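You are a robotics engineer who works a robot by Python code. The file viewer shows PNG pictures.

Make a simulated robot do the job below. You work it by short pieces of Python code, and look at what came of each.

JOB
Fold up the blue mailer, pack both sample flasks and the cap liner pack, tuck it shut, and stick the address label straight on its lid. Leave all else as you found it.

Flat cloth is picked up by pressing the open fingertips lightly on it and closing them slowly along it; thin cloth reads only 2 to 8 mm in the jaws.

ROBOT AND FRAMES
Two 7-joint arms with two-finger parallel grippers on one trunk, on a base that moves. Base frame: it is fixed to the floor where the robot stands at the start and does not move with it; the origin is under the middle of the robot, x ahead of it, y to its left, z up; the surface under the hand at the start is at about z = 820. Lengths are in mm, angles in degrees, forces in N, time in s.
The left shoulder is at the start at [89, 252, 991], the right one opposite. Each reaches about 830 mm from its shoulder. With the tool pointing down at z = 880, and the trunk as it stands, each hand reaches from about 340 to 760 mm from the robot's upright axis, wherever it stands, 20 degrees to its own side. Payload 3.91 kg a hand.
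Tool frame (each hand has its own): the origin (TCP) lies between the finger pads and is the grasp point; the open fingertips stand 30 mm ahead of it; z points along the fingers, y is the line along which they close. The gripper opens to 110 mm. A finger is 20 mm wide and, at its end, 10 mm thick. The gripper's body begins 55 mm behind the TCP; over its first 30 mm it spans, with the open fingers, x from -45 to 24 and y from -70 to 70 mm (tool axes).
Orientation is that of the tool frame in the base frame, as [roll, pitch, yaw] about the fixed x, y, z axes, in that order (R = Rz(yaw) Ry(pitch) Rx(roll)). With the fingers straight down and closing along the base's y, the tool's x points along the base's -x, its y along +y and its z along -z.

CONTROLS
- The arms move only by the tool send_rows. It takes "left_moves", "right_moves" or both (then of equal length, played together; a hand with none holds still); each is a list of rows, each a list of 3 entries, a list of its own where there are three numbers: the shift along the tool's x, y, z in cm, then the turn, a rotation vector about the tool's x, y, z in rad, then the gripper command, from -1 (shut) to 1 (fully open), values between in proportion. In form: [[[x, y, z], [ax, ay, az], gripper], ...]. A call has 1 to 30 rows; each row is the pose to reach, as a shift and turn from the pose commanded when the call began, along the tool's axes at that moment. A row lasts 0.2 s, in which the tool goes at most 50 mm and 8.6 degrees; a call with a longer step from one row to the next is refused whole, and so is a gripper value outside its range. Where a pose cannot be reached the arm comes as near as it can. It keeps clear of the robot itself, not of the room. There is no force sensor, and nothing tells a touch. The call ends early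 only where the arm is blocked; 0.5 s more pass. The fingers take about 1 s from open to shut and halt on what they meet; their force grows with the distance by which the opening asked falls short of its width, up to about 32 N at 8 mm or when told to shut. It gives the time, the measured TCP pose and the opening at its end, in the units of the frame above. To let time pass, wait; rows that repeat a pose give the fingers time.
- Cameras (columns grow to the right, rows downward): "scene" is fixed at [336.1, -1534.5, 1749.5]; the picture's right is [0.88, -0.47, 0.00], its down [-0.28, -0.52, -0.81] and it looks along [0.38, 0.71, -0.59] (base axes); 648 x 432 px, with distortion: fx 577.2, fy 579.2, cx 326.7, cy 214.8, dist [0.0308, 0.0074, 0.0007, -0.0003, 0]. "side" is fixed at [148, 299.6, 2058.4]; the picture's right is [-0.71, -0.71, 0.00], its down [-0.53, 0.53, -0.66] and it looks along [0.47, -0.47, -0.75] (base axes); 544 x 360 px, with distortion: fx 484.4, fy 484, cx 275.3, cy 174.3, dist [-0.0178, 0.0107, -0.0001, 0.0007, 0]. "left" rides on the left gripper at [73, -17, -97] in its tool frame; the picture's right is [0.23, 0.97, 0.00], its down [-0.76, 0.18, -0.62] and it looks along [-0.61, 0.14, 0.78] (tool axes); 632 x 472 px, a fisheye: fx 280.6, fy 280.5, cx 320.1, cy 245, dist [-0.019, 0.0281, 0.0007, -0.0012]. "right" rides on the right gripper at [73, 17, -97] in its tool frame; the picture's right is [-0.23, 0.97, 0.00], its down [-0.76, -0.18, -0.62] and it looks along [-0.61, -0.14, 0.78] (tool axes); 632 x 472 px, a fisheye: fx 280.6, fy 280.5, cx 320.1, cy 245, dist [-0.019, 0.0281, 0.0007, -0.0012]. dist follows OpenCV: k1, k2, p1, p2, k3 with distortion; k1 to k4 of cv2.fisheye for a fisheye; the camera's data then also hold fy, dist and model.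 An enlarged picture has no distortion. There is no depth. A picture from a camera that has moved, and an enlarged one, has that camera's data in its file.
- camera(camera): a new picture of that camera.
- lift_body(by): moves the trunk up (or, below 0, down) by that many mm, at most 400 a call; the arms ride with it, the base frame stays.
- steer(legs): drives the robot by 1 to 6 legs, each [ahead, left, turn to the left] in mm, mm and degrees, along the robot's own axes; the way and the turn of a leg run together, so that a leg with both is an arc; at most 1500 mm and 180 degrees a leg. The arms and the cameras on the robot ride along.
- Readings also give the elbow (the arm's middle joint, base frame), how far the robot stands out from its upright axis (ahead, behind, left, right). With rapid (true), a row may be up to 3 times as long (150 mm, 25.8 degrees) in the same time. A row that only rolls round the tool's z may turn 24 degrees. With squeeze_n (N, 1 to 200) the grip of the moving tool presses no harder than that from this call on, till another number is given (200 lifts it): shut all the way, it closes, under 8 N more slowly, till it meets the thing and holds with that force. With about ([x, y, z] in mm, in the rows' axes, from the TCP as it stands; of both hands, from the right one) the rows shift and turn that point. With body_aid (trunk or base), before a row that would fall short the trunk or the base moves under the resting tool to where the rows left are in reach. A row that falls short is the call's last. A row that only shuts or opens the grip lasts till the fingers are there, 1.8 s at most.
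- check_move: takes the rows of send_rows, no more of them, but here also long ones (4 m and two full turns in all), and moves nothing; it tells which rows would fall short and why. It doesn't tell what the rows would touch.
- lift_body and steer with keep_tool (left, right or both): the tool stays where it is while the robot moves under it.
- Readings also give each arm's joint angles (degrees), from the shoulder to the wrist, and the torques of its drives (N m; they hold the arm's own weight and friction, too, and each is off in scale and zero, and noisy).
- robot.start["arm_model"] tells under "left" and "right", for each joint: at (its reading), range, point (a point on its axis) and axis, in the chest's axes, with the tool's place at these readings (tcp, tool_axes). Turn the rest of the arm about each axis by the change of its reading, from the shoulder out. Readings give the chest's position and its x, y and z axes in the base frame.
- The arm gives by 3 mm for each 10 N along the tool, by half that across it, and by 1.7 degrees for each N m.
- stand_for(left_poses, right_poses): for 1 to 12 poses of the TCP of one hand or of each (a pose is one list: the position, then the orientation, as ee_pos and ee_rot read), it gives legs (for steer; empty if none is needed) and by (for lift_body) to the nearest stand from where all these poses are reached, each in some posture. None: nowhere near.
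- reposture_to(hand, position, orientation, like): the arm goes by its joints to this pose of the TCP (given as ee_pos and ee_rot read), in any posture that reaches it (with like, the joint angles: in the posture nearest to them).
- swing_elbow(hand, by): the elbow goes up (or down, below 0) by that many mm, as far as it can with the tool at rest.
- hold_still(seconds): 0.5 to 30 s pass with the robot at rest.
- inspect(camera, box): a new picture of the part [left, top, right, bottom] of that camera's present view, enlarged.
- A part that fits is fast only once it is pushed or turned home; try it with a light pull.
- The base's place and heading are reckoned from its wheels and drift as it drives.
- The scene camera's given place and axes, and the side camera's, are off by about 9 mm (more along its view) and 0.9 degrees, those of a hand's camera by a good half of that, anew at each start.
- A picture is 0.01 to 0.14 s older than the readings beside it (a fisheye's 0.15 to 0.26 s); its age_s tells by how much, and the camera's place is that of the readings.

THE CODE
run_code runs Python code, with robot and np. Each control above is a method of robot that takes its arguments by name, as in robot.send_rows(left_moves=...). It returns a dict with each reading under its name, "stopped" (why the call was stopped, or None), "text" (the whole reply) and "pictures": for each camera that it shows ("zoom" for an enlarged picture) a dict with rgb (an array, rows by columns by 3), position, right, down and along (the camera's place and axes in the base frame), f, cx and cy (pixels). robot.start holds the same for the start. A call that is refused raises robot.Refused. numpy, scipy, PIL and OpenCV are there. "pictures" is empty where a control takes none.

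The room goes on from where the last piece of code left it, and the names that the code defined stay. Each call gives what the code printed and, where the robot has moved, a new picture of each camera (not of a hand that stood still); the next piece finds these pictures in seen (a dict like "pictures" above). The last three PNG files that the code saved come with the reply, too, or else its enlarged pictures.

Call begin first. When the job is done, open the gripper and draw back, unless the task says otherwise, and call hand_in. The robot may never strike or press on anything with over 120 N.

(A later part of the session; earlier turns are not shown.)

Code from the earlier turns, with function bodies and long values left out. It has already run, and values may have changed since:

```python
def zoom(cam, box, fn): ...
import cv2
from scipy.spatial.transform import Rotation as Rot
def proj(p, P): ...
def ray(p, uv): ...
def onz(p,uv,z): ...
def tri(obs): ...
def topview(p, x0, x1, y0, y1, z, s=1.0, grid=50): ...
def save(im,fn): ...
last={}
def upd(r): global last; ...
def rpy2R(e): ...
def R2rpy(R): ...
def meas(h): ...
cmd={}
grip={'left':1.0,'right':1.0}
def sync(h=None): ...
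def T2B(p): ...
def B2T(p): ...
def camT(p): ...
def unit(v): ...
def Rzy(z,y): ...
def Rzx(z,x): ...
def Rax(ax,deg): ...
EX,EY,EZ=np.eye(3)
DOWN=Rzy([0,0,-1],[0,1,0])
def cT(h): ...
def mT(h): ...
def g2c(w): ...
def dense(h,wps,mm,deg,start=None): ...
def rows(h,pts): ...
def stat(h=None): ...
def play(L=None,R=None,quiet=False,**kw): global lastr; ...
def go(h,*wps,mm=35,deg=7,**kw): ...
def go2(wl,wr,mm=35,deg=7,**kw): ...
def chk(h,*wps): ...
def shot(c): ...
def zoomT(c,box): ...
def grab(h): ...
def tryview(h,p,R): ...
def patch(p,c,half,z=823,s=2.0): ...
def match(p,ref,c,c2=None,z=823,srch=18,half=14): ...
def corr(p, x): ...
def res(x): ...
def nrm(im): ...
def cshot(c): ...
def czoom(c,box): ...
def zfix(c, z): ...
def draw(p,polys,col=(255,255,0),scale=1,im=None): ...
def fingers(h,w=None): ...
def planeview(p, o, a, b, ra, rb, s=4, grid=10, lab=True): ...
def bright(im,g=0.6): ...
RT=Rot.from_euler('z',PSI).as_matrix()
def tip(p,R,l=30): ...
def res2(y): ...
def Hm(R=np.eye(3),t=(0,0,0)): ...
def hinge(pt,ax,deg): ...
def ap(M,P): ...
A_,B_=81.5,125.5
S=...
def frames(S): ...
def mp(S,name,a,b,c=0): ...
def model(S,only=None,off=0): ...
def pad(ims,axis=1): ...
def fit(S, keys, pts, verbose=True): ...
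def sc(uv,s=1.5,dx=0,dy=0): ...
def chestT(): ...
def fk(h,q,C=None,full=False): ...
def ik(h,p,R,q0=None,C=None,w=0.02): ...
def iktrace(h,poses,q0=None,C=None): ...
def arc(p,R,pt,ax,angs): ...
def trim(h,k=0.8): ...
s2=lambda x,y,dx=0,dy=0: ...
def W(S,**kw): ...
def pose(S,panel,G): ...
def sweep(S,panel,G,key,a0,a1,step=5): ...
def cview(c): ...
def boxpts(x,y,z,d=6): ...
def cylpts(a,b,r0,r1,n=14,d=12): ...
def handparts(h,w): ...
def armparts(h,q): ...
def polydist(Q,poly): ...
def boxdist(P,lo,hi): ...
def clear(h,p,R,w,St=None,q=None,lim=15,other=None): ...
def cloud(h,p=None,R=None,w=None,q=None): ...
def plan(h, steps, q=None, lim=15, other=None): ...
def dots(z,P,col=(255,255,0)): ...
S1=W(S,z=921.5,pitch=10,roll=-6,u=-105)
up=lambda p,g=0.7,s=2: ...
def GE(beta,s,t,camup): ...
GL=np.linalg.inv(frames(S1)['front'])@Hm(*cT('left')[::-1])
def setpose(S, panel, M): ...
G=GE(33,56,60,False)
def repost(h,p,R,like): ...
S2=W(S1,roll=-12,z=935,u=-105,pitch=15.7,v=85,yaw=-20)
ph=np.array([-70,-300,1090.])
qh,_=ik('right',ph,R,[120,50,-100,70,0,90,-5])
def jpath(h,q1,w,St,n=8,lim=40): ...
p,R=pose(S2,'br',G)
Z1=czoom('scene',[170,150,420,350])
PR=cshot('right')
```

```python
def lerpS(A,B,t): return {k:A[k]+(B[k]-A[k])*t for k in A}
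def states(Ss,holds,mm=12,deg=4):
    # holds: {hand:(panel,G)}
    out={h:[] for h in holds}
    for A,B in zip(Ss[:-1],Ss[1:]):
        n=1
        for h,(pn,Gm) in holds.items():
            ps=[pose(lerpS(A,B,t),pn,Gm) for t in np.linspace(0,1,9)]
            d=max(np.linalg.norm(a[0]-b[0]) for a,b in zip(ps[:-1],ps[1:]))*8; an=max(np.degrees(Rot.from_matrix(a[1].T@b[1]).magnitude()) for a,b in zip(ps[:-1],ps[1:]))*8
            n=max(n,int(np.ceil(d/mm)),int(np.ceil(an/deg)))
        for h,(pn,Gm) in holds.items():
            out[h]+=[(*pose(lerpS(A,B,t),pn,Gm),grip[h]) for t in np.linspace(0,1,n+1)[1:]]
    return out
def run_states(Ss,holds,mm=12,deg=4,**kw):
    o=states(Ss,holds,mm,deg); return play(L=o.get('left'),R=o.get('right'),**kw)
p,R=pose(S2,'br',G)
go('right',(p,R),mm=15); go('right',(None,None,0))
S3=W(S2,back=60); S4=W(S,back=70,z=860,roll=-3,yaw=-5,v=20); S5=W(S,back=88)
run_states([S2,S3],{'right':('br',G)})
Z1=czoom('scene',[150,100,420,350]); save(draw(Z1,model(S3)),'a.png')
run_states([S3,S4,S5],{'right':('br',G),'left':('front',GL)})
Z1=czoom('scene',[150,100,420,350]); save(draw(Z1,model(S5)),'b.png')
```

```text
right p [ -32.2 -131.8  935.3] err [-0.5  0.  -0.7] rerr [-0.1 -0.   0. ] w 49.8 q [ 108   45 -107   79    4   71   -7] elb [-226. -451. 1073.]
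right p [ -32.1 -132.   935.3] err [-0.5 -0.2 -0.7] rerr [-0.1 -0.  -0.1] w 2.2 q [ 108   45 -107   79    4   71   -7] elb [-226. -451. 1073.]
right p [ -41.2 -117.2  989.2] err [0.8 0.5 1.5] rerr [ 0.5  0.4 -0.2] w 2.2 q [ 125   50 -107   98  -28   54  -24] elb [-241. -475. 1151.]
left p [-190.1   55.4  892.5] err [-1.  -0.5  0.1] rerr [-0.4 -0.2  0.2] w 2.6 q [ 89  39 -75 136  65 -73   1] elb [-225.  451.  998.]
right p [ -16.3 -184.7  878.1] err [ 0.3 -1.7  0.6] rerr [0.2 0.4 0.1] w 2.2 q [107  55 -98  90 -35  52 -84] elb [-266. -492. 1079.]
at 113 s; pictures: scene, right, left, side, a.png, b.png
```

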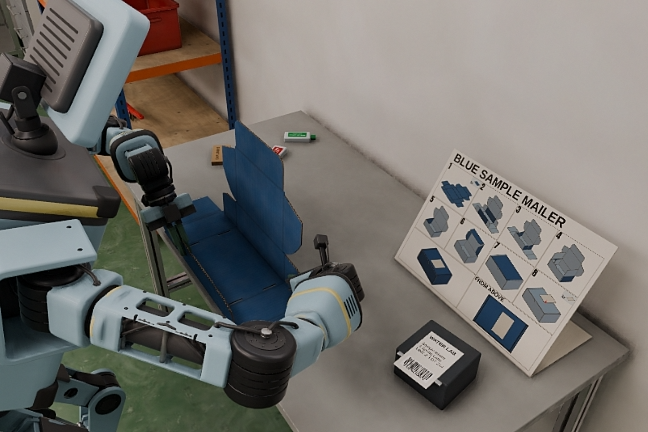

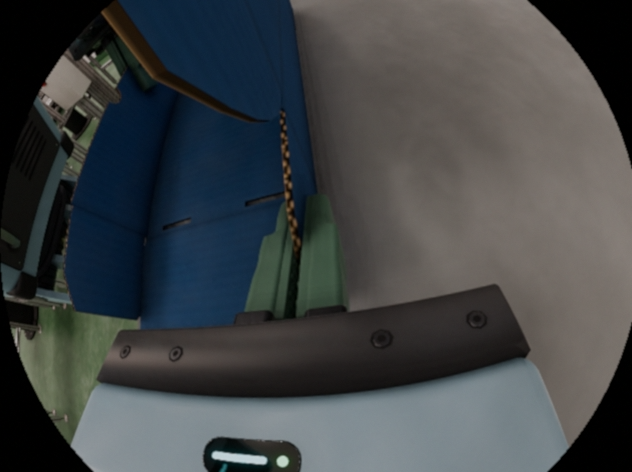

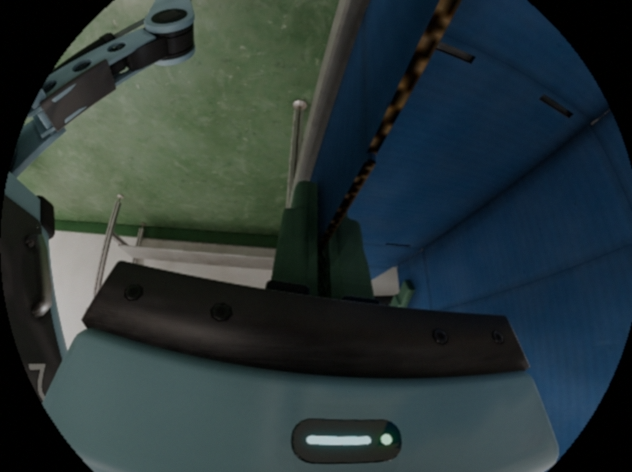

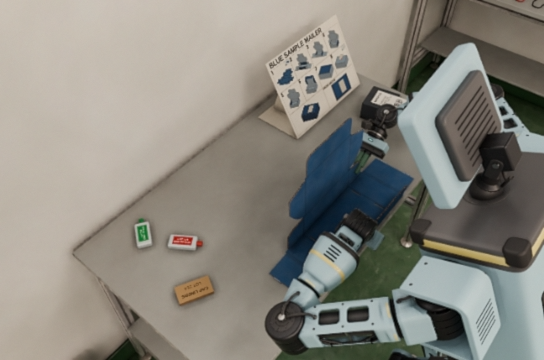

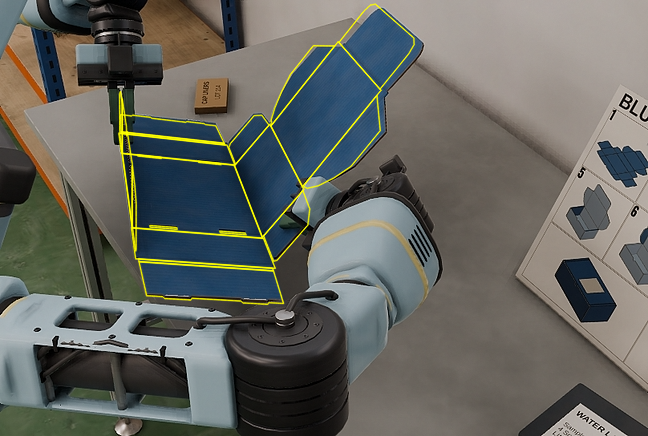

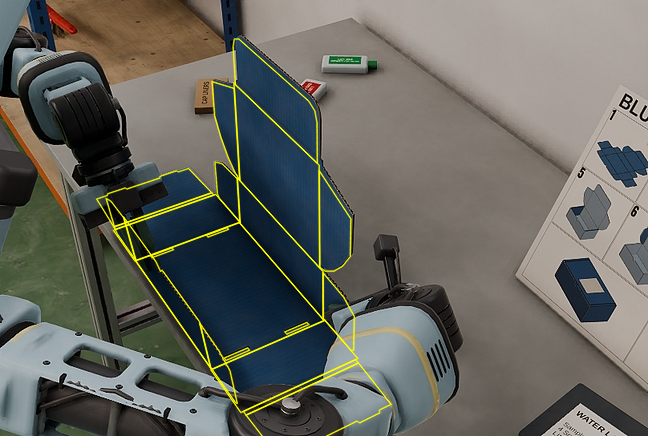

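```python
go('left',(None,None,40)); p,R=cT('left'); go('left',(p-R[:,2]*80,R),([-130,330,960],Rax(EX,-10)@R,110))
S.update(back=88)
print(clear('left',*mT('left'),110,W(S,back=128),last['left_joint angles'],40))
run_states([S,W(S,back=126)],{'right':('br',G)}); robot.hold_still(seconds=1)
Z1=czoom('scene',[150,100,420,350]); PL=cshot('left'); save(pad([draw(Z1,model(W(S,back=126))),draw(PL,model(W(S,back=126)))]),'a.png')
run_states([W(S,back=126),W(S,back=87)],{'right':('br',G)})
go('right',(None,None,40)); robot.hold_still(seconds=1); S['back']=87
Z1=czoom('scene',[150,100,420,350]); PL=cshot('left'); save(pad([draw(Z1,model(S)),draw(PL,model(S))]),'b.png')
```

```text
left p [-189.5   55.8  891.8] err [-0.3 -0.2 -0.6] rerr [ 0.1 -0.1  0.4] w 39.4 q [ 90  38 -76 136  65 -73   2] elb [-223.  452.  995.]
left p [-129.9  330.6  961.7] err [0.1 0.6 1.7] rerr [ 0.1 -0.   0.3] w 109.8 q [ 81  86 -56 120 119 -64 -64] elb [-416.  597. 1112.]

right p [ -52.  -182.3  867.7] err [-0.6  0.7  0.9] rerr [ 0.1  0.1 -0.1] w 2.2 q [  91   67  -89  110  -43   23 -115] elb [-338. -529. 1054.]
right p [ -14.2 -182.   878.7] err [1.4 1.  1.3] rerr [0.  0.2 0.3] w 2.3 q [106  54 -97  89 -36  53 -83] elb [-262. -490. 1075.]
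right p [ -14.5 -181.9  878.7] err [1.1 1.1 1.3] rerr [ 0.   0.2 -0.1] w 40.2 q [106  54 -98  90 -36  52 -83] elb [-262. -489. 1079.]
at 124 s; pictures: scene, right, left, side, a.png, b.png
```

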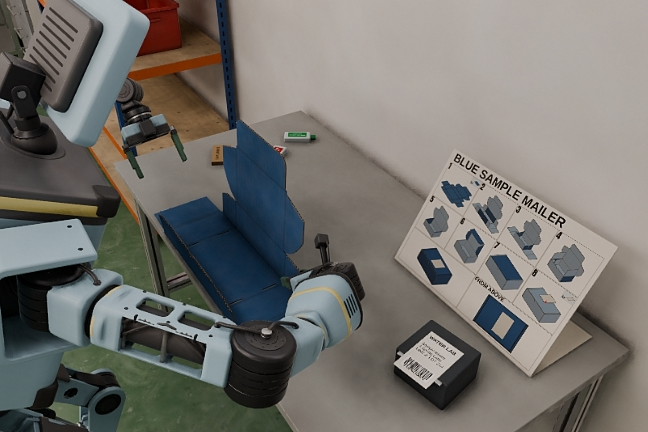

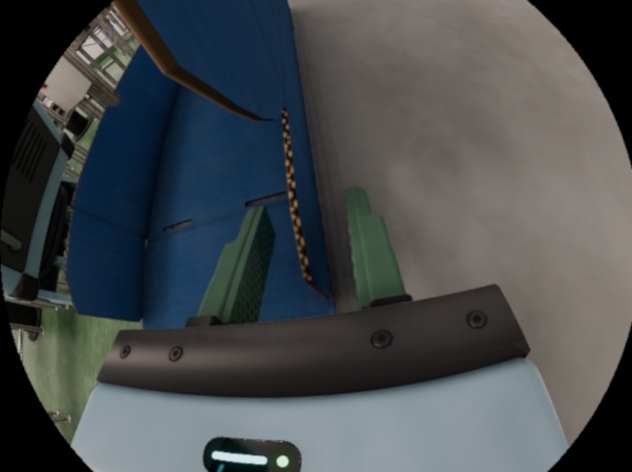

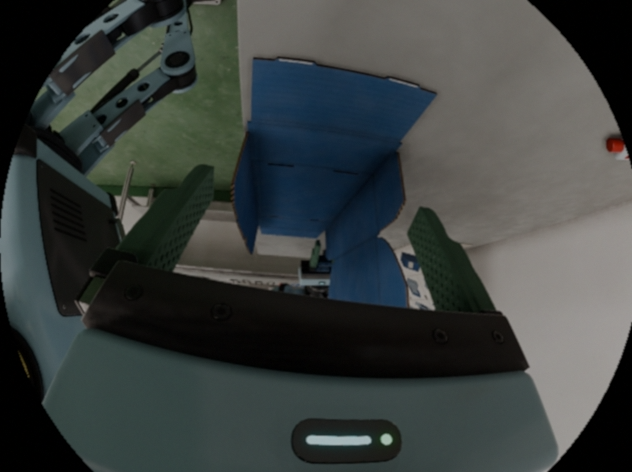

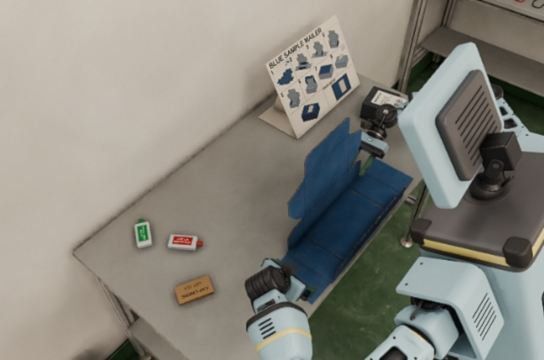

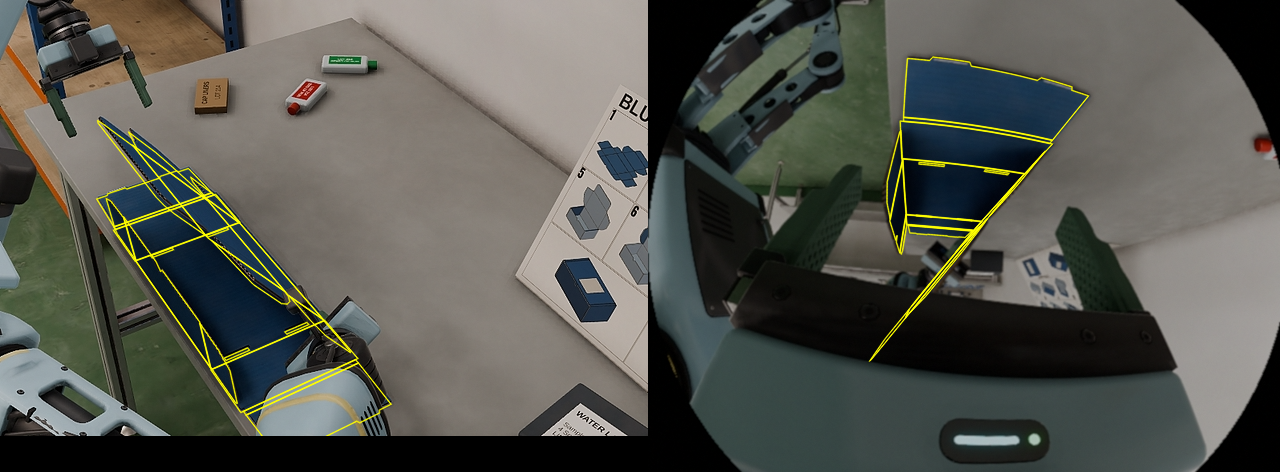

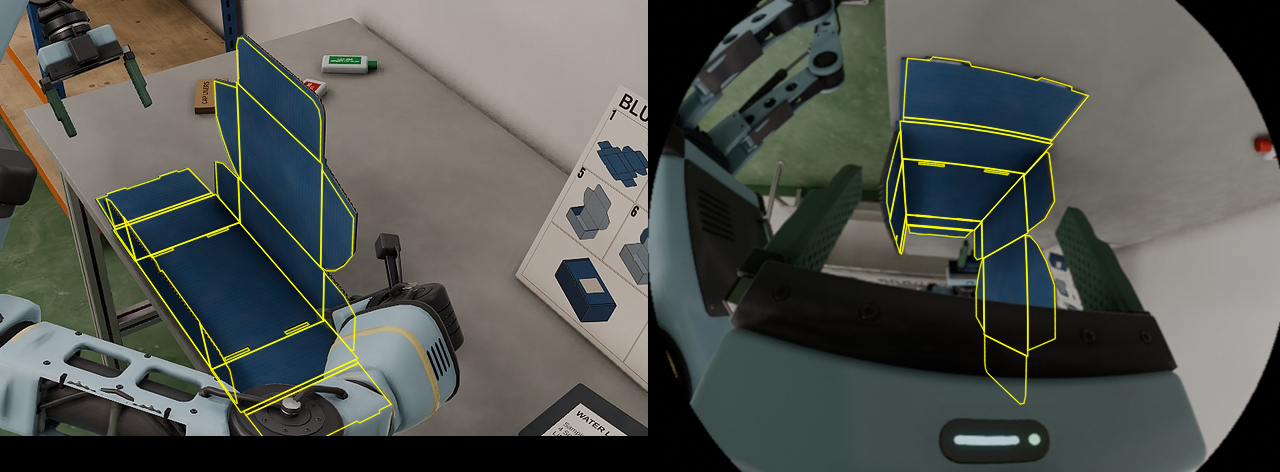

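```python
S.update(back=86,front=84,u=-100,v=0)
def GEar(name,beta,s,t,cam_up):
    # pinch on an ear; beta: tool tilt from the ear's own horizontal toward the base crease
    su=1 if name[0]=='b' else -1; sv=1 if name[1]=='l' else -1; b=np.radians(beta)
    z=np.array([-su*np.sin(b),-sv*np.cos(b),0]); xx=np.array([su*np.cos(b),-sv*np.sin(b),0])*(1 if cam_up else -1)
    return Hm(Rzx(z,xx),[su*(A_+s),sv*(123+t),0])
print(np.abs(GEar('br',33,56,60,True)-G).max())
for Gx in(G,GEar('br',42,58,62,True)):
  plan('right',[(*pose(W(S,br=a),'br',Gx),3,W(S,br=a)) for a in(0,20,40,60,80,100,115,128)],lim=15)
RDL=Rax(EZ,-90)@DOWN
plan('left',[([-110,170,853],Rax(EX,-15)@RDL,0,S)])
```

```text
0.0
[ -15 -183  877] q [106  54 -97  88 -35  53 -83]  fingers/br:-0 cam/wr:14
[ -35 -179  879] q [ 113   62 -108  107  -46   26  -61]  fingers/br:-0
[ -53 -169  880] q [  89   66  -83  123 -119   26   15]  fingers/br:-0
[ -66 -153  881] q [  75   60  -70  134 -156   51   54]  fingers/br:-0
[ -74 -133  881] q [ 131   36 -132  136 -163   72  116] e 8 fingers/br:-0 body/front:8 body/fr:6
[ -74 -113  881] q [ 125   23 -124  131 -151   94  129]  fingers/br:-0 body/front:4 body/fr:9
[-69 -98 881] q [ 120   16 -118  122 -140  105  135]  fingers/br:-0 body/front:10
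[-62 -86 881] q [ 117   10 -113  112 -132  113  140]  fingers/back:15 fingers/br:-0
[ -14 -185  879] q [ 112   53 -102   91  -44   53  -74]  fingers/br:-0 cam/wr:2
[ -36 -181  881] q [ 120   60 -113  108  -60   31  -44]  fingers/br:-0 cam/wr:-0
[ -54 -170  882] q [ 108   64 -100  123 -114   32   18]  fingers/br:-0 cam/wr:11
[ -68 -154  883] q [  99   60  -91  133 -145   53   58]  fingers/br:-0
[ -75 -134  884] q [  95   48  -89  135 -155   80   81]  fingers/br:-0
[ -75 -112  884] q [  94   33  -87  130 -156  104   97]  fingers/br:-0
[-71 -97 883] q [  99   24  -92  122 -149  114  113]  fingers/br:-0
[-63 -85 883] q [ 110   16 -101  113 -133  114  131]  fingers/br:-0
[-110  170  853] q [ 89  48 -72 119  77 -82 -22]  fingers/table:1 fingers/sl:-1 body/fl:15
at 124 s; pictures: none, as the robot has not moved
```

```python
def earpose(S,name,a,beta=None,cam_up=None):
    if name[0]=='b':
        beta=np.interp(a,[0,25,70,128],[42,45,70,75]) if beta is None else beta
        s=np.interp(beta,[42,75],[58,68]); t=np.interp(beta,[42,75],[62,52])
        return pose(W(S,**{name:a}),name,GEar(name,beta,s,t,False))
    return pose(W(S,**{name:a}),name,GEar(name,90 if beta is None else beta,68,42,True if cam_up is None else cam_up))
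QL=[90,45,-72,115,85,-80,-20]
for h,n in(('left','bl'),('right','br')):
    print(n); plan(h,[(*earpose(S,n,a),5,W(S,**{n:a})) for a in(0,20,40,60,80,100,115,128)],q=QL,lim=15)
for cu in(True,False):
  for h,n in(('left','fl'),):
    print(n,cu); plan(h,[(*earpose(S,n,a,cam_up=cu),5,W(S,**{n:a})) for a in(0,30,60,90,110,128)],q=[90,45,-72,115,85,-80,150 if cu else -20],lim=15)
```

```text
bl
[-14 185 879] q [ 79  47 -55  93 106 -70 -56]  fingers/bl:1
[-35 181 882] q [ 75  53 -54 110  88 -58 -25]  fingers/bl:1
[-52 168 885] q [ 76  50 -55 121  64 -69  13]  fingers/bl:1
[-62 151 889] q [ 82  40 -59 122  56 -90  40]  fingers/bl:1
[-66 132 892] q [  84   31  -60  118   55 -104   62]  fingers/bl:1
[-66 114 892] q [  84   24  -60  114   51 -113   81]  fingers/bl:1
[-61 101 892] q [  89   21  -65  109   55 -114   98]  fingers/bl:1 body/lid:10
[-55  91 892] q [  93   18  -69  103   59 -114  112]  fingers/bl:1 body/lid:-1
br
[ -14 -185  879] q [ 79  48 -54  91 108 -73 -60]  fingers/br:1
[ -35 -181  882] q [ 75  56 -53 108  93 -58 -31]  fingers/br:1
[ -52 -168  885] q [ 75  54 -54 120  68 -67   7]  fingers/br:1
[ -62 -151  889] q [ 81  45 -58 122  59 -88  36]  fingers/br:1
[ -66 -132  892] q [  84   36  -60  119   56 -102   58]  fingers/br:1
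[ -66 -114  892] q [  84   29  -60  116   53 -111   79]  fingers/br:1
[ -61 -101  892] q [  88   25  -63  111   55 -114   95]  fingers/br:1 body/lid:10
[-55 -91 892] q [  92   22  -67  106   58 -114  109]  fingers/br:1 body/lid:-1
fl True
[-189  165  889] q [  75   38  -56  138   63 -114  171] e 10 fingers/fl:1
[-168  159  891] q [  81   36  -60  134   65 -113  144]  fingers/fl:1
[-152  144  893] q [  86   35  -65  130   66 -110  115]  fingers/fl:1
[-147  123  894] q [  90   32  -69  127   68 -108   87]  fingers/fl:1
[-149  109  893] q [  92   30  -72  126   68 -106   70]  fingers/fl:1
[-156   97  893] q [  94   28  -75  126   69 -105   54]  fingers/front:14 fingers/fl:1
fl False
[-189  165  889] q [  96   43  -78  138   71 -100    2]  fingers/fl:1
[-168  159  891] q [100  42 -81 134  72 -97 -30]  fingers/fl:1
[-152  144  893] q [103  39 -83 130  74 -96 -60]  fingers/fl:1
[-147  123  894] q [106  35 -86 127  74 -94 -88]  fingers/fl:1
[-149  109  893] q [ 107   32  -87  126   75  -93 -106]  fingers/fl:1
[-156   97  893] q [ 108   30  -89  126   75  -92 -122]  fingers/front:14 fingers/fl:1
at 124 s; pictures: none, as the robot has not moved
```

```python
def earpose(S,name,a,beta=None,cam_up=None):
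    if name[0]=='b':
        beta=np.interp(a,[0,25,70,100,128],[42,45,68,68,62]) if beta is None else beta
        s=np.interp(beta,[42,68],[58,68]); t=np.interp(beta,[42,68],[62,60])
        return pose(W(S,**{name:a}),name,GEar(name,beta,s,t,False))
    return pose(W(S,**{name:a}),name,GEar(name,90 if beta is None else beta,68,42,False if cam_up is None else cam_up))
plan('left',[(*earpose(S,'bl',a),5,W(S,bl=a)) for a in(0,40,80,100,115,128)],q=QL,lim=20)
p,R=cT('right'); go('right',(p-R[:,2]*70,R),(p-R[:,2]*70+[-60,-40,130],R))
p,R=earpose(S,'br',0); ph=np.array([-80,-330,1030.]); qh,e=ik('right',ph,R,[90,55,-54,95,108,-73,-60]); print(qh,e)
jpath('right',qh,40,S)
```

```text
[-14 185 879] q [ 79  47 -55  93 106 -70 -56]  fingers/bl:1 body/wl:17
[-53 170 886] q [ 71  48 -49 122  63 -72  11]  fingers/bl:1 body/wl:19
[-73 133 893] q [  78   30  -55  122   49 -108   59]  fingers/bl:1
[-73 113 893] q [  83   24  -61  118   46 -114   83]  fingers/bl:1
[-68  98 892] q [  92   21  -72  113   49 -114  104]  fingers/bl:1
[-61  86 890] q [  99   17  -81  107   54 -114  120]  fingers/bl:1 body/lid:11
right p [ -74.3 -280.5 1044.3] err [-0.7  1.2 -1.2] rerr [-0.1  0.2 -0.2] w 40.2 q [122  74 -91 101 -35  71 -70] elb [-361. -548. 1135.]
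[ 88.8  72.3 -48.9  96.9 128.6 -87.6 -63.1] 0.003434655288201928
[ -75. -281. 1046.] 
[ -23. -260. 1121.] 
[  34. -285. 1179.] 
[  84. -338. 1195.] 
[ 113. -388. 1163.] 
[ 109. -409. 1102.] 
[  71. -395. 1044.] 
[   3. -359. 1016.] 
[ -80. -330. 1030.]
at 126 s; pictures: scene, right, side
```

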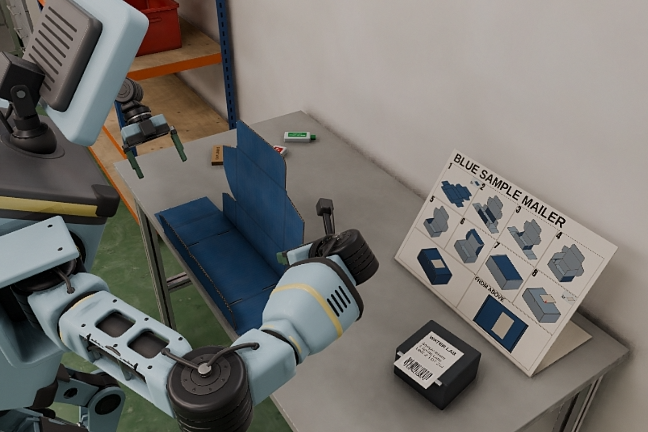

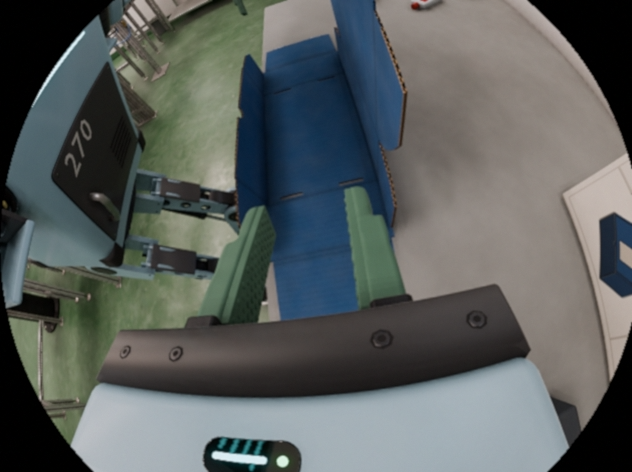

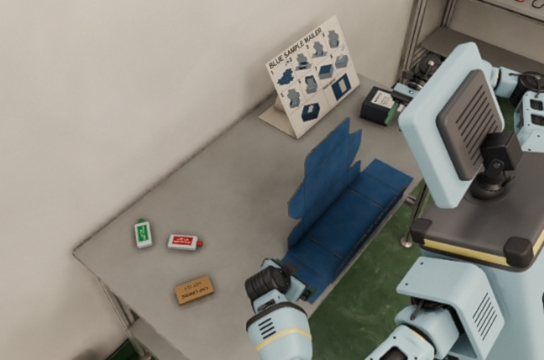

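```python
repost('right',ph,R,qh)
RHR=Rax(EX,15)@Rax(EZ,90)@DOWN; RHL=Rax(EX,-15)@Rax(EZ,-90)@DOWN
def press(h,u,v,Rh,depth=3.0,z0=823.1):
    low=30*abs(Rh[2,2])+10*abs(Rh[2,0])+10*abs(Rh[2,1])
    t=np.array([u,v,z0+low])-30*Rh[:,2]*[1,1,0]
    go(h,(t+[0,0,110],Rh,0),quiet=True); go(h,(t+[0,0,12],Rh),quiet=True); trim(h); go(h,(t+[0,0,-depth],Rh),mm=5)
    return t
print(clear('right',np.array([-105,-200,855.]),RHR,0,S,None,25))
press('right',-105,-192,RHR)
p,R=earpose(S,'bl',0)
go('left',(p-R[:,2]*90,R,40),(p-R[:,2]*50,R))
PL=cshot('left'); Z1=czoom('scene',[150,100,420,350]); save(pad([draw(Z1,model(S)),draw(PL,model(S))]),'a.png')
```

```text
right p [ -79.9 -330.6 1031.9] err [ 0.1 -0.6  1.9] rerr [ 0.1 -0.  -0. ] w 40.2 q [ 87  72 -46  97 128 -88 -62] elb [-359. -545. 1081.]
fingers/table:3 fingers/sr:0 fingers/r1r:6 fingers/r2r:13
right p [-106.2 -199.   854.8] err [-1.2  0.8  3.1] rerr [ 0.1 -0.3 -0. ] w 0.0 q [ 84  55 -65 119  80 -82 -32] elb [-294. -495. 1020.]
left p [-14.2 221.4 912.4] err [-2.  -0.7 -0.3] rerr [-0.1 -0.   0.1] w 39.6 q [ 88  53 -62  94 115 -70 -59] elb [-269.  519. 1027.]
at 136 s; pictures: scene, right, left, side, a.png
```

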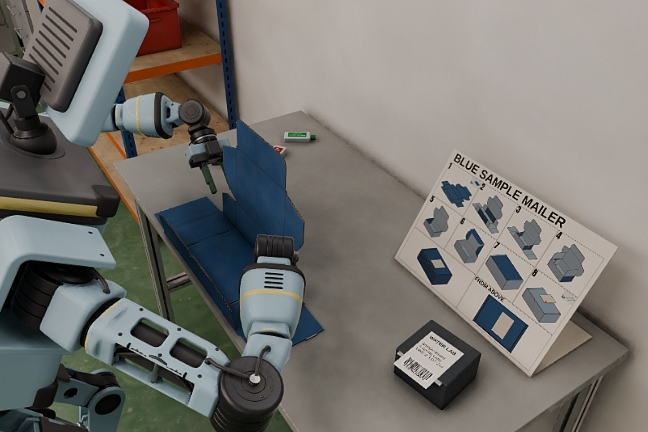

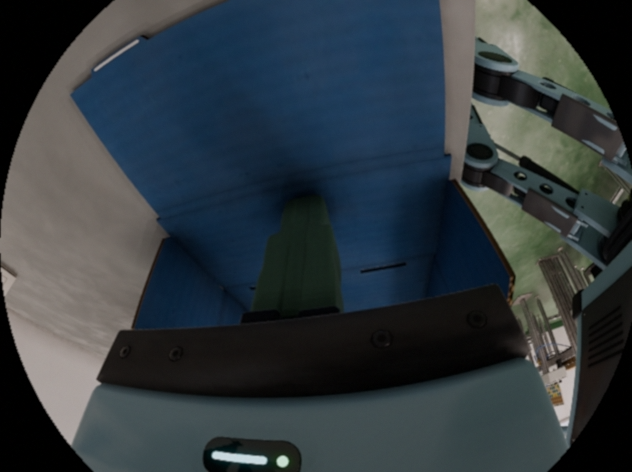

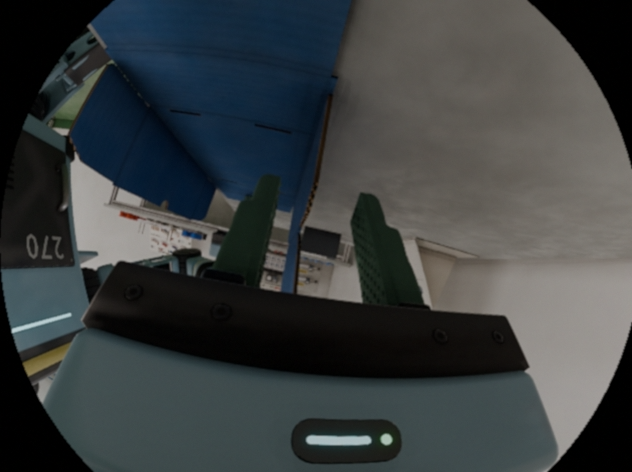

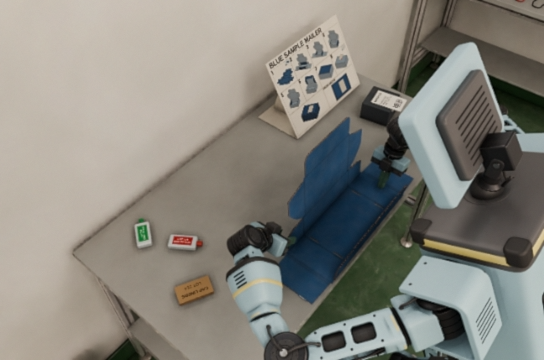

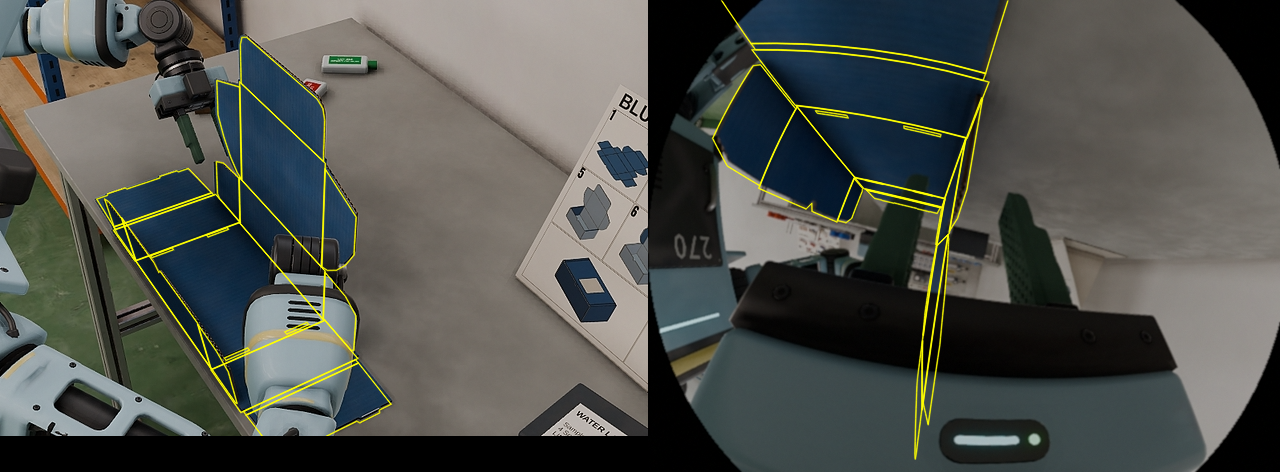

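```python
trim('left')
go('left',earpose(S,'bl',0),mm=15); go('left',(None,None,5.5))
chk('left',*[earpose(S,'bl',a) for a in np.linspace(10,128,12)])
go('left',*[earpose(S,'bl',a) for a in np.arange(4,89,4)])
PL=cshot('left'); Z1=czoom('scene',[150,100,420,350]); save(pad([draw(Z1,model(W(S,bl=88))),draw(PL,model(W(S,bl=88)))]),'a.png')
```

```text
left p [-13.5 185.8 878.9] err [ 1.   0.8 -0.5] rerr [ 0.1 -0.2  0.1] w 39.6 q [ 85  49 -64  93 111 -65 -58] elb [-260.  503. 1007.]
left p [-14.  185.8 879.1] err [ 0.5  0.8 -0.3] rerr [ 0.1 -0.2  0.1] w 4.9 q [ 85  49 -64  93 111 -65 -57] elb [-260.  503. 1007.]
left every row is in reach
left p [-73.7 125.2 894.1] err [-0.2  0.1  0.6] rerr [ 0.   0.1 -0.1] w 5.0 q [ 96  33 -75 120  57 -98  78] elb [-192.  427. 1021.]
at 143 s; pictures: scene, left, side, a.png
```

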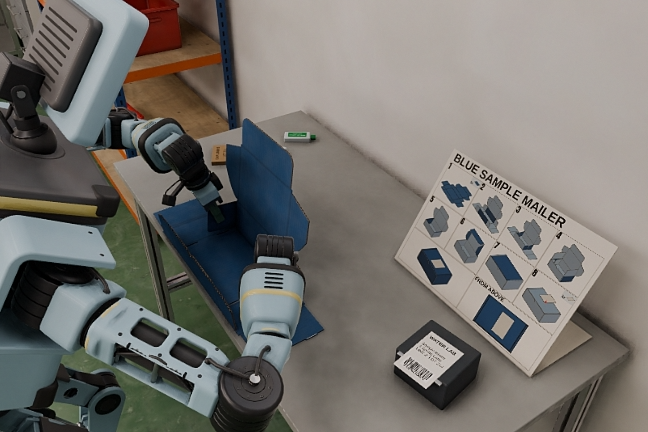

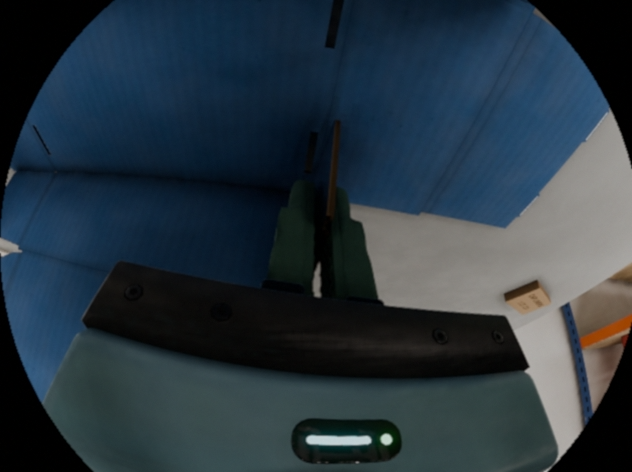

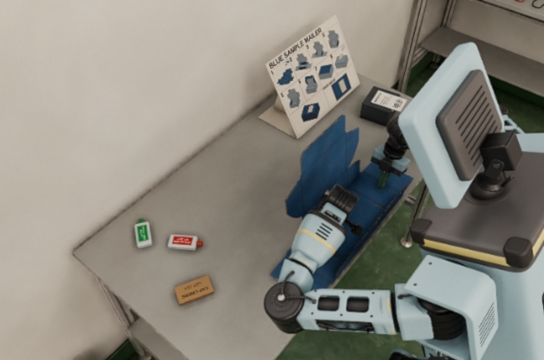

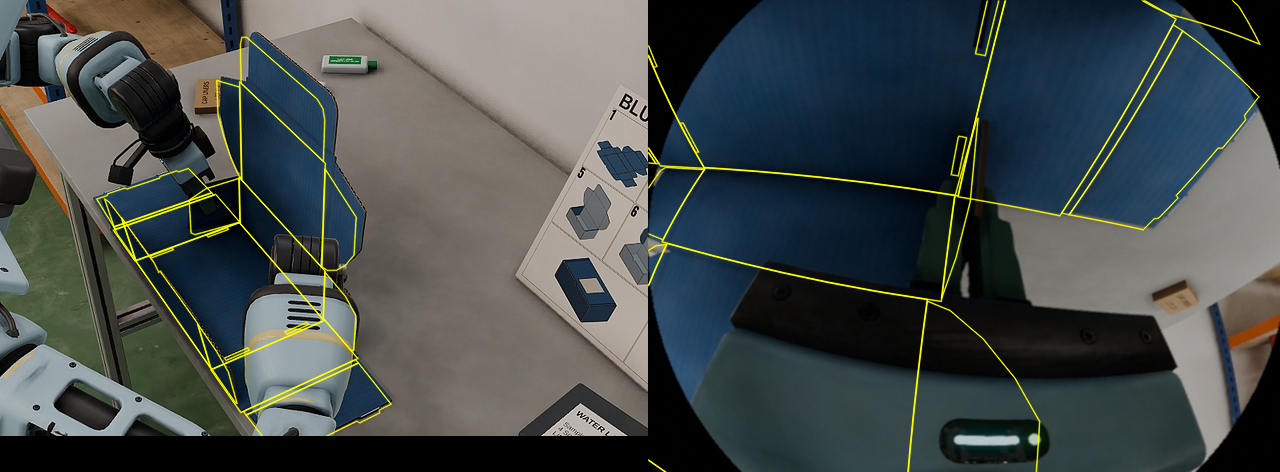

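```python
go('left',*[earpose(S,'bl',a) for a in np.arange(92,133,4)]); robot.hold_still(seconds=1)
PL=cshot('left'); Z1=czoom('scene',[150,100,420,350]); save(pad([draw(Z1,model(W(S,bl=128))),draw(PL,model(W(S,bl=128)))]),'a.png')
go('left',*[earpose(S,'bl',a) for a in np.arange(128,87,-4)]); go('left',(None,None,40))
p,R=cT('left'); go('left',(p-R[:,2]*55,R))
S['bl']=88
PL=cshot('left'); Z1=czoom('scene',[150,100,420,350]); save(pad([draw(Z1,model(S)),draw(PL,model(S))]),'b.png')
```

```text
left p [-58.   83.7 890.3] err [0.8 1.1 0.1] rerr [0.1 0.4 0. ] w 5.7 q [ 114   16  -97  105   68 -102  130] elb [-141.  328. 1101.]
left p [-73.  125.  894.5] err [ 0.5 -0.1  1. ] rerr [ 0.  -0.3  0.1] w 5.1 q [116  34 -98 120  66 -82  88] elb [-180.  428. 1114.]
left p [-73.5 124.9 894.5] err [ 0.1 -0.2  1. ] rerr [ 0.  -0.3  0.1] w 40.4 q [116  34 -98 120  66 -82  88] elb [-178.  432. 1116.]
left p [-90.8 126.1 945.9] err [-0.3  0.3  0.1] rerr [ 0.1 -0.   0.2] w 40.4 q [120  35 -93 124  73 -87  89] elb [-180.  432. 1138.]
at 151 s; pictures: scene, left, side, a.png, b.png
```

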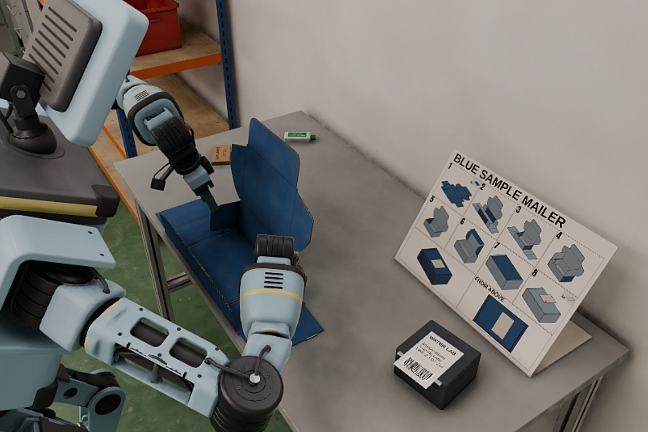

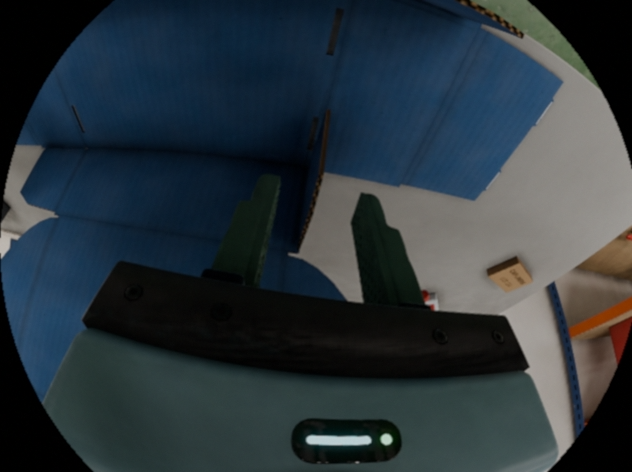

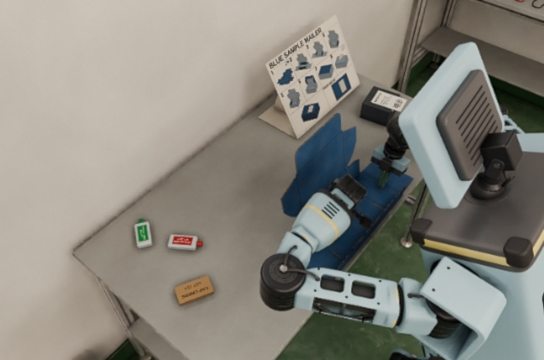

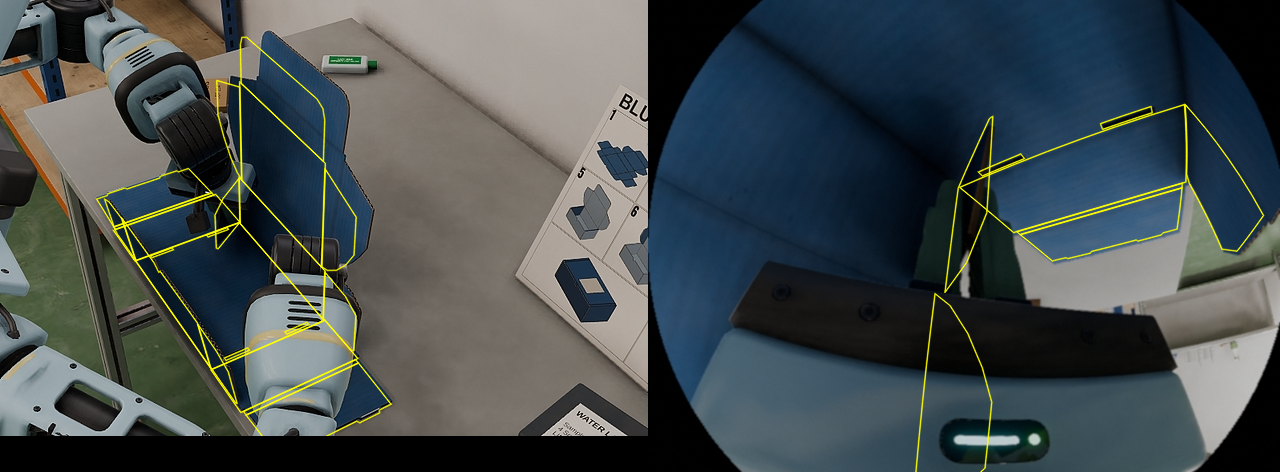

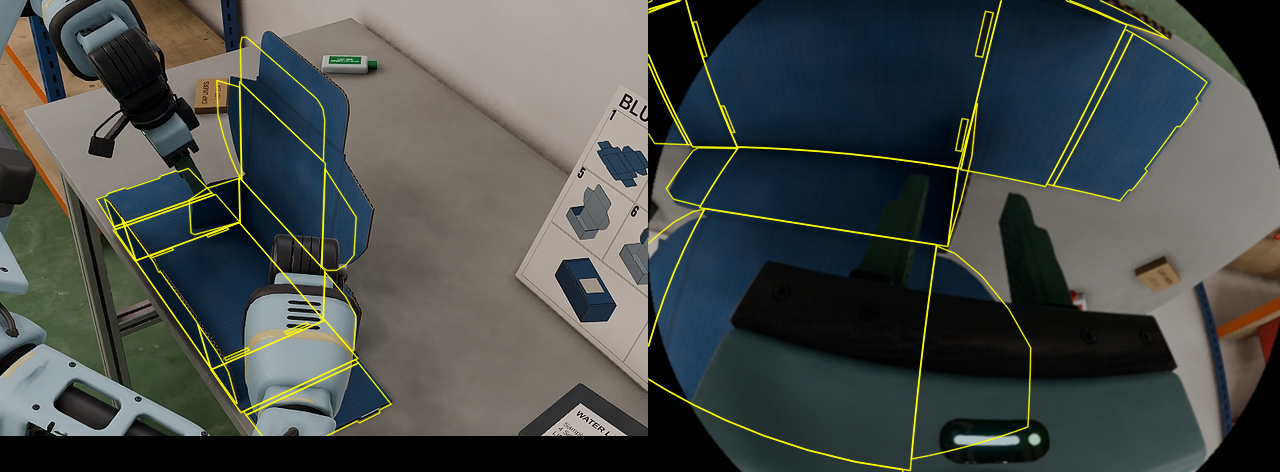

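```python
Z1=czoom('scene',[200,105,340,265]); robot.hold_still(seconds=10); Z2=czoom('scene',[200,105,340,265]); PL=cshot('left')
save(pad([up(Z1,s=1.5),up(Z2,s=1.5)]),'a.png'); save(up(PL,0.6),'b.png')
```

```text
at 161 s; pictures: scene, side, a.png, b.png
```

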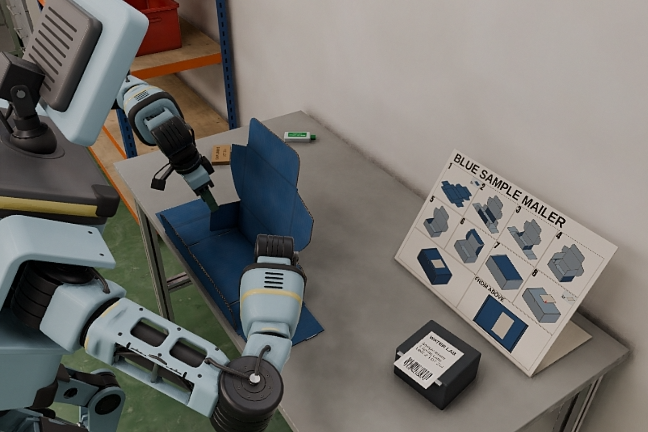

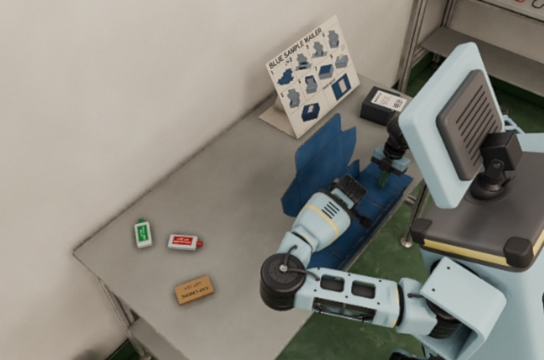

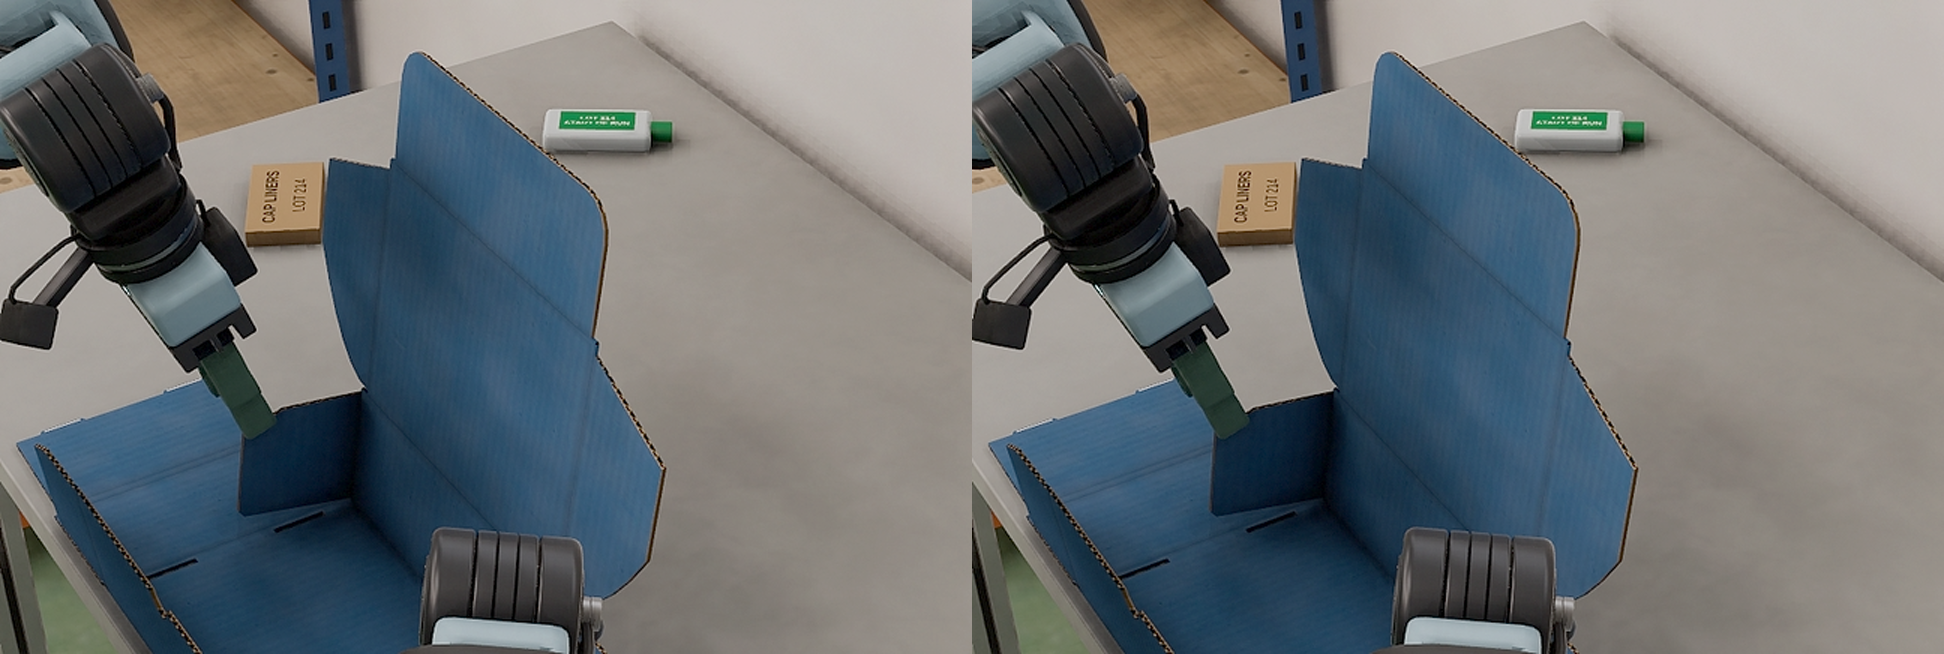

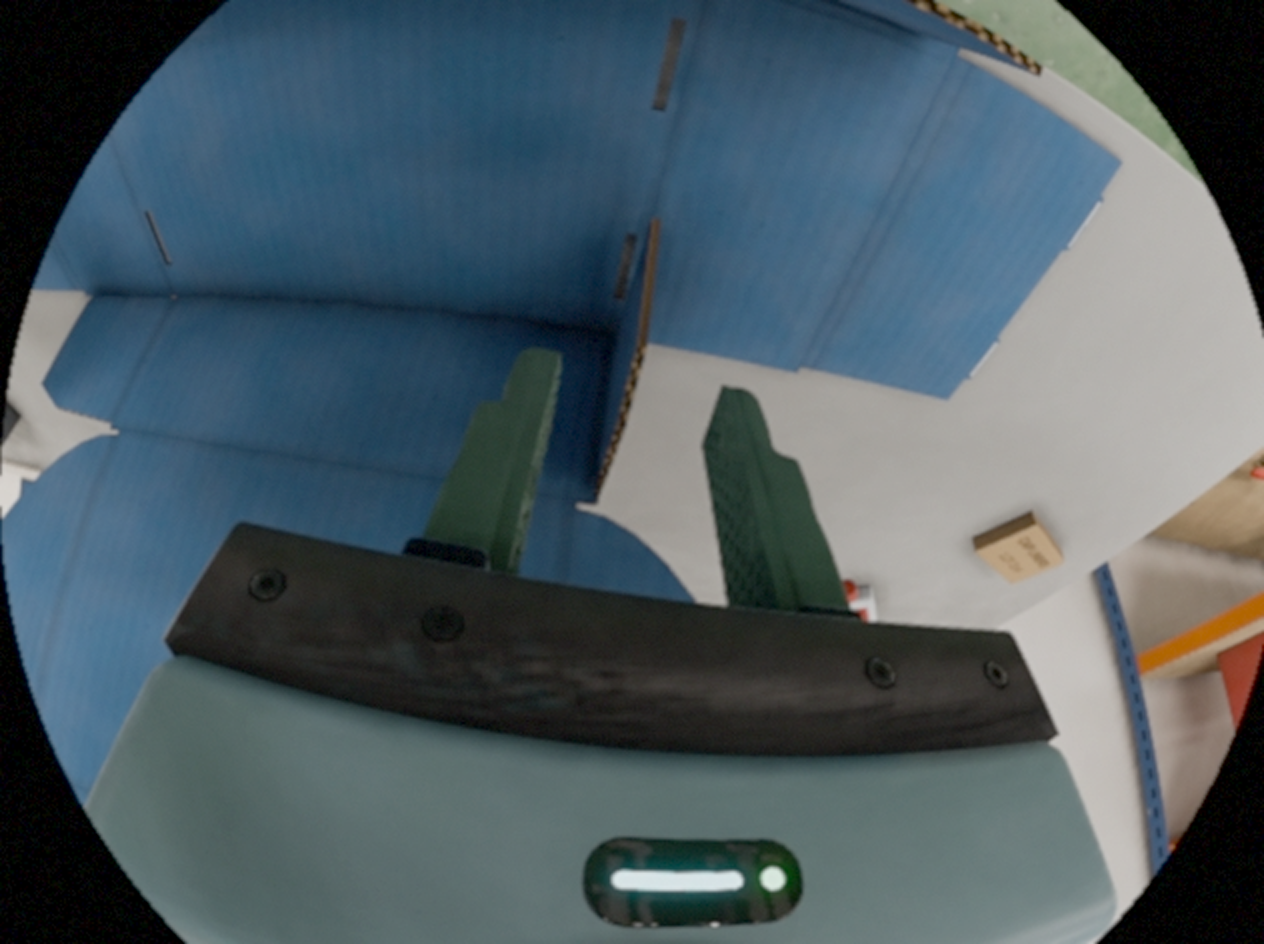

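```python
s15=lambda x,y,dx=0,dy=0: sc((x,y),1.5,dx,dy)
fit(S,['u','v','yaw','back','lid','front','bl'],[(Z1,s15(330,159),'wl',(290,188,0)),(Z1,s15(664,468),'wr',(290,-188,0)),(Z1,s15(596,343),'lid',(323,-114.5,0)),(Z1,s15(39,445),'fl',(-147,200,0)),(Z1,s15(163,610),'front',(-164.5,-10,0)),(Z1,s15(240,512),'bl',(89,200,0)),(Z1,s15(299,521),'base',(43.5,120,1.5)),
 (PL,s2(1121,162),'r2l',(-76,296,1.5)),(PL,s2(948,399),'r2l',(76,296,1.5)),(PL,s2(669,64),'base',(-43.5,120,1.5)),(PL,s2(159,238),'base',(43.5,-120,1.5)),(PL,s2(44,385),'br',(147,-200,0)),(PL,s2(655,222),'bl',(89,200,0)),(PL,s2(1040,70),'fl',(-147,200,0)),(PL,s2(578,506),'lid',(164,114.5,0))])
_hp=handparts
def handparts(h,w):
    d=_hp(h,w); d['body']=np.vstack([d['body'],boxpts((-60,-35),(-22,22),(-150,-95),8)]); return d
p,R=mT('left'); save(cv2.resize(dots(Z1,np.vstack(list(handparts('left',40).values()))@R.T+p),None,fx=2,fy=2),'a.png')
```

```text
{'u': -99.6, 'v': 0.1, 'yaw': 0.4, 'back': 78.9, 'lid': 0.9, 'front': 83.8, 'bl': 88.6} res [ 0.   1.2  0.1  4.3  0.4  3.9 -4.5  0.5  1.   2.8 -1.7 -0.  -1.   0.9  0.2 -0.1 -0.6  1.1  1.2  1.7  0.7  1.3  1.2  1.1 -0.3 -0.1  0.5  0.9 -0.3 -3.1]
at 161 s; pictures: a.png
```

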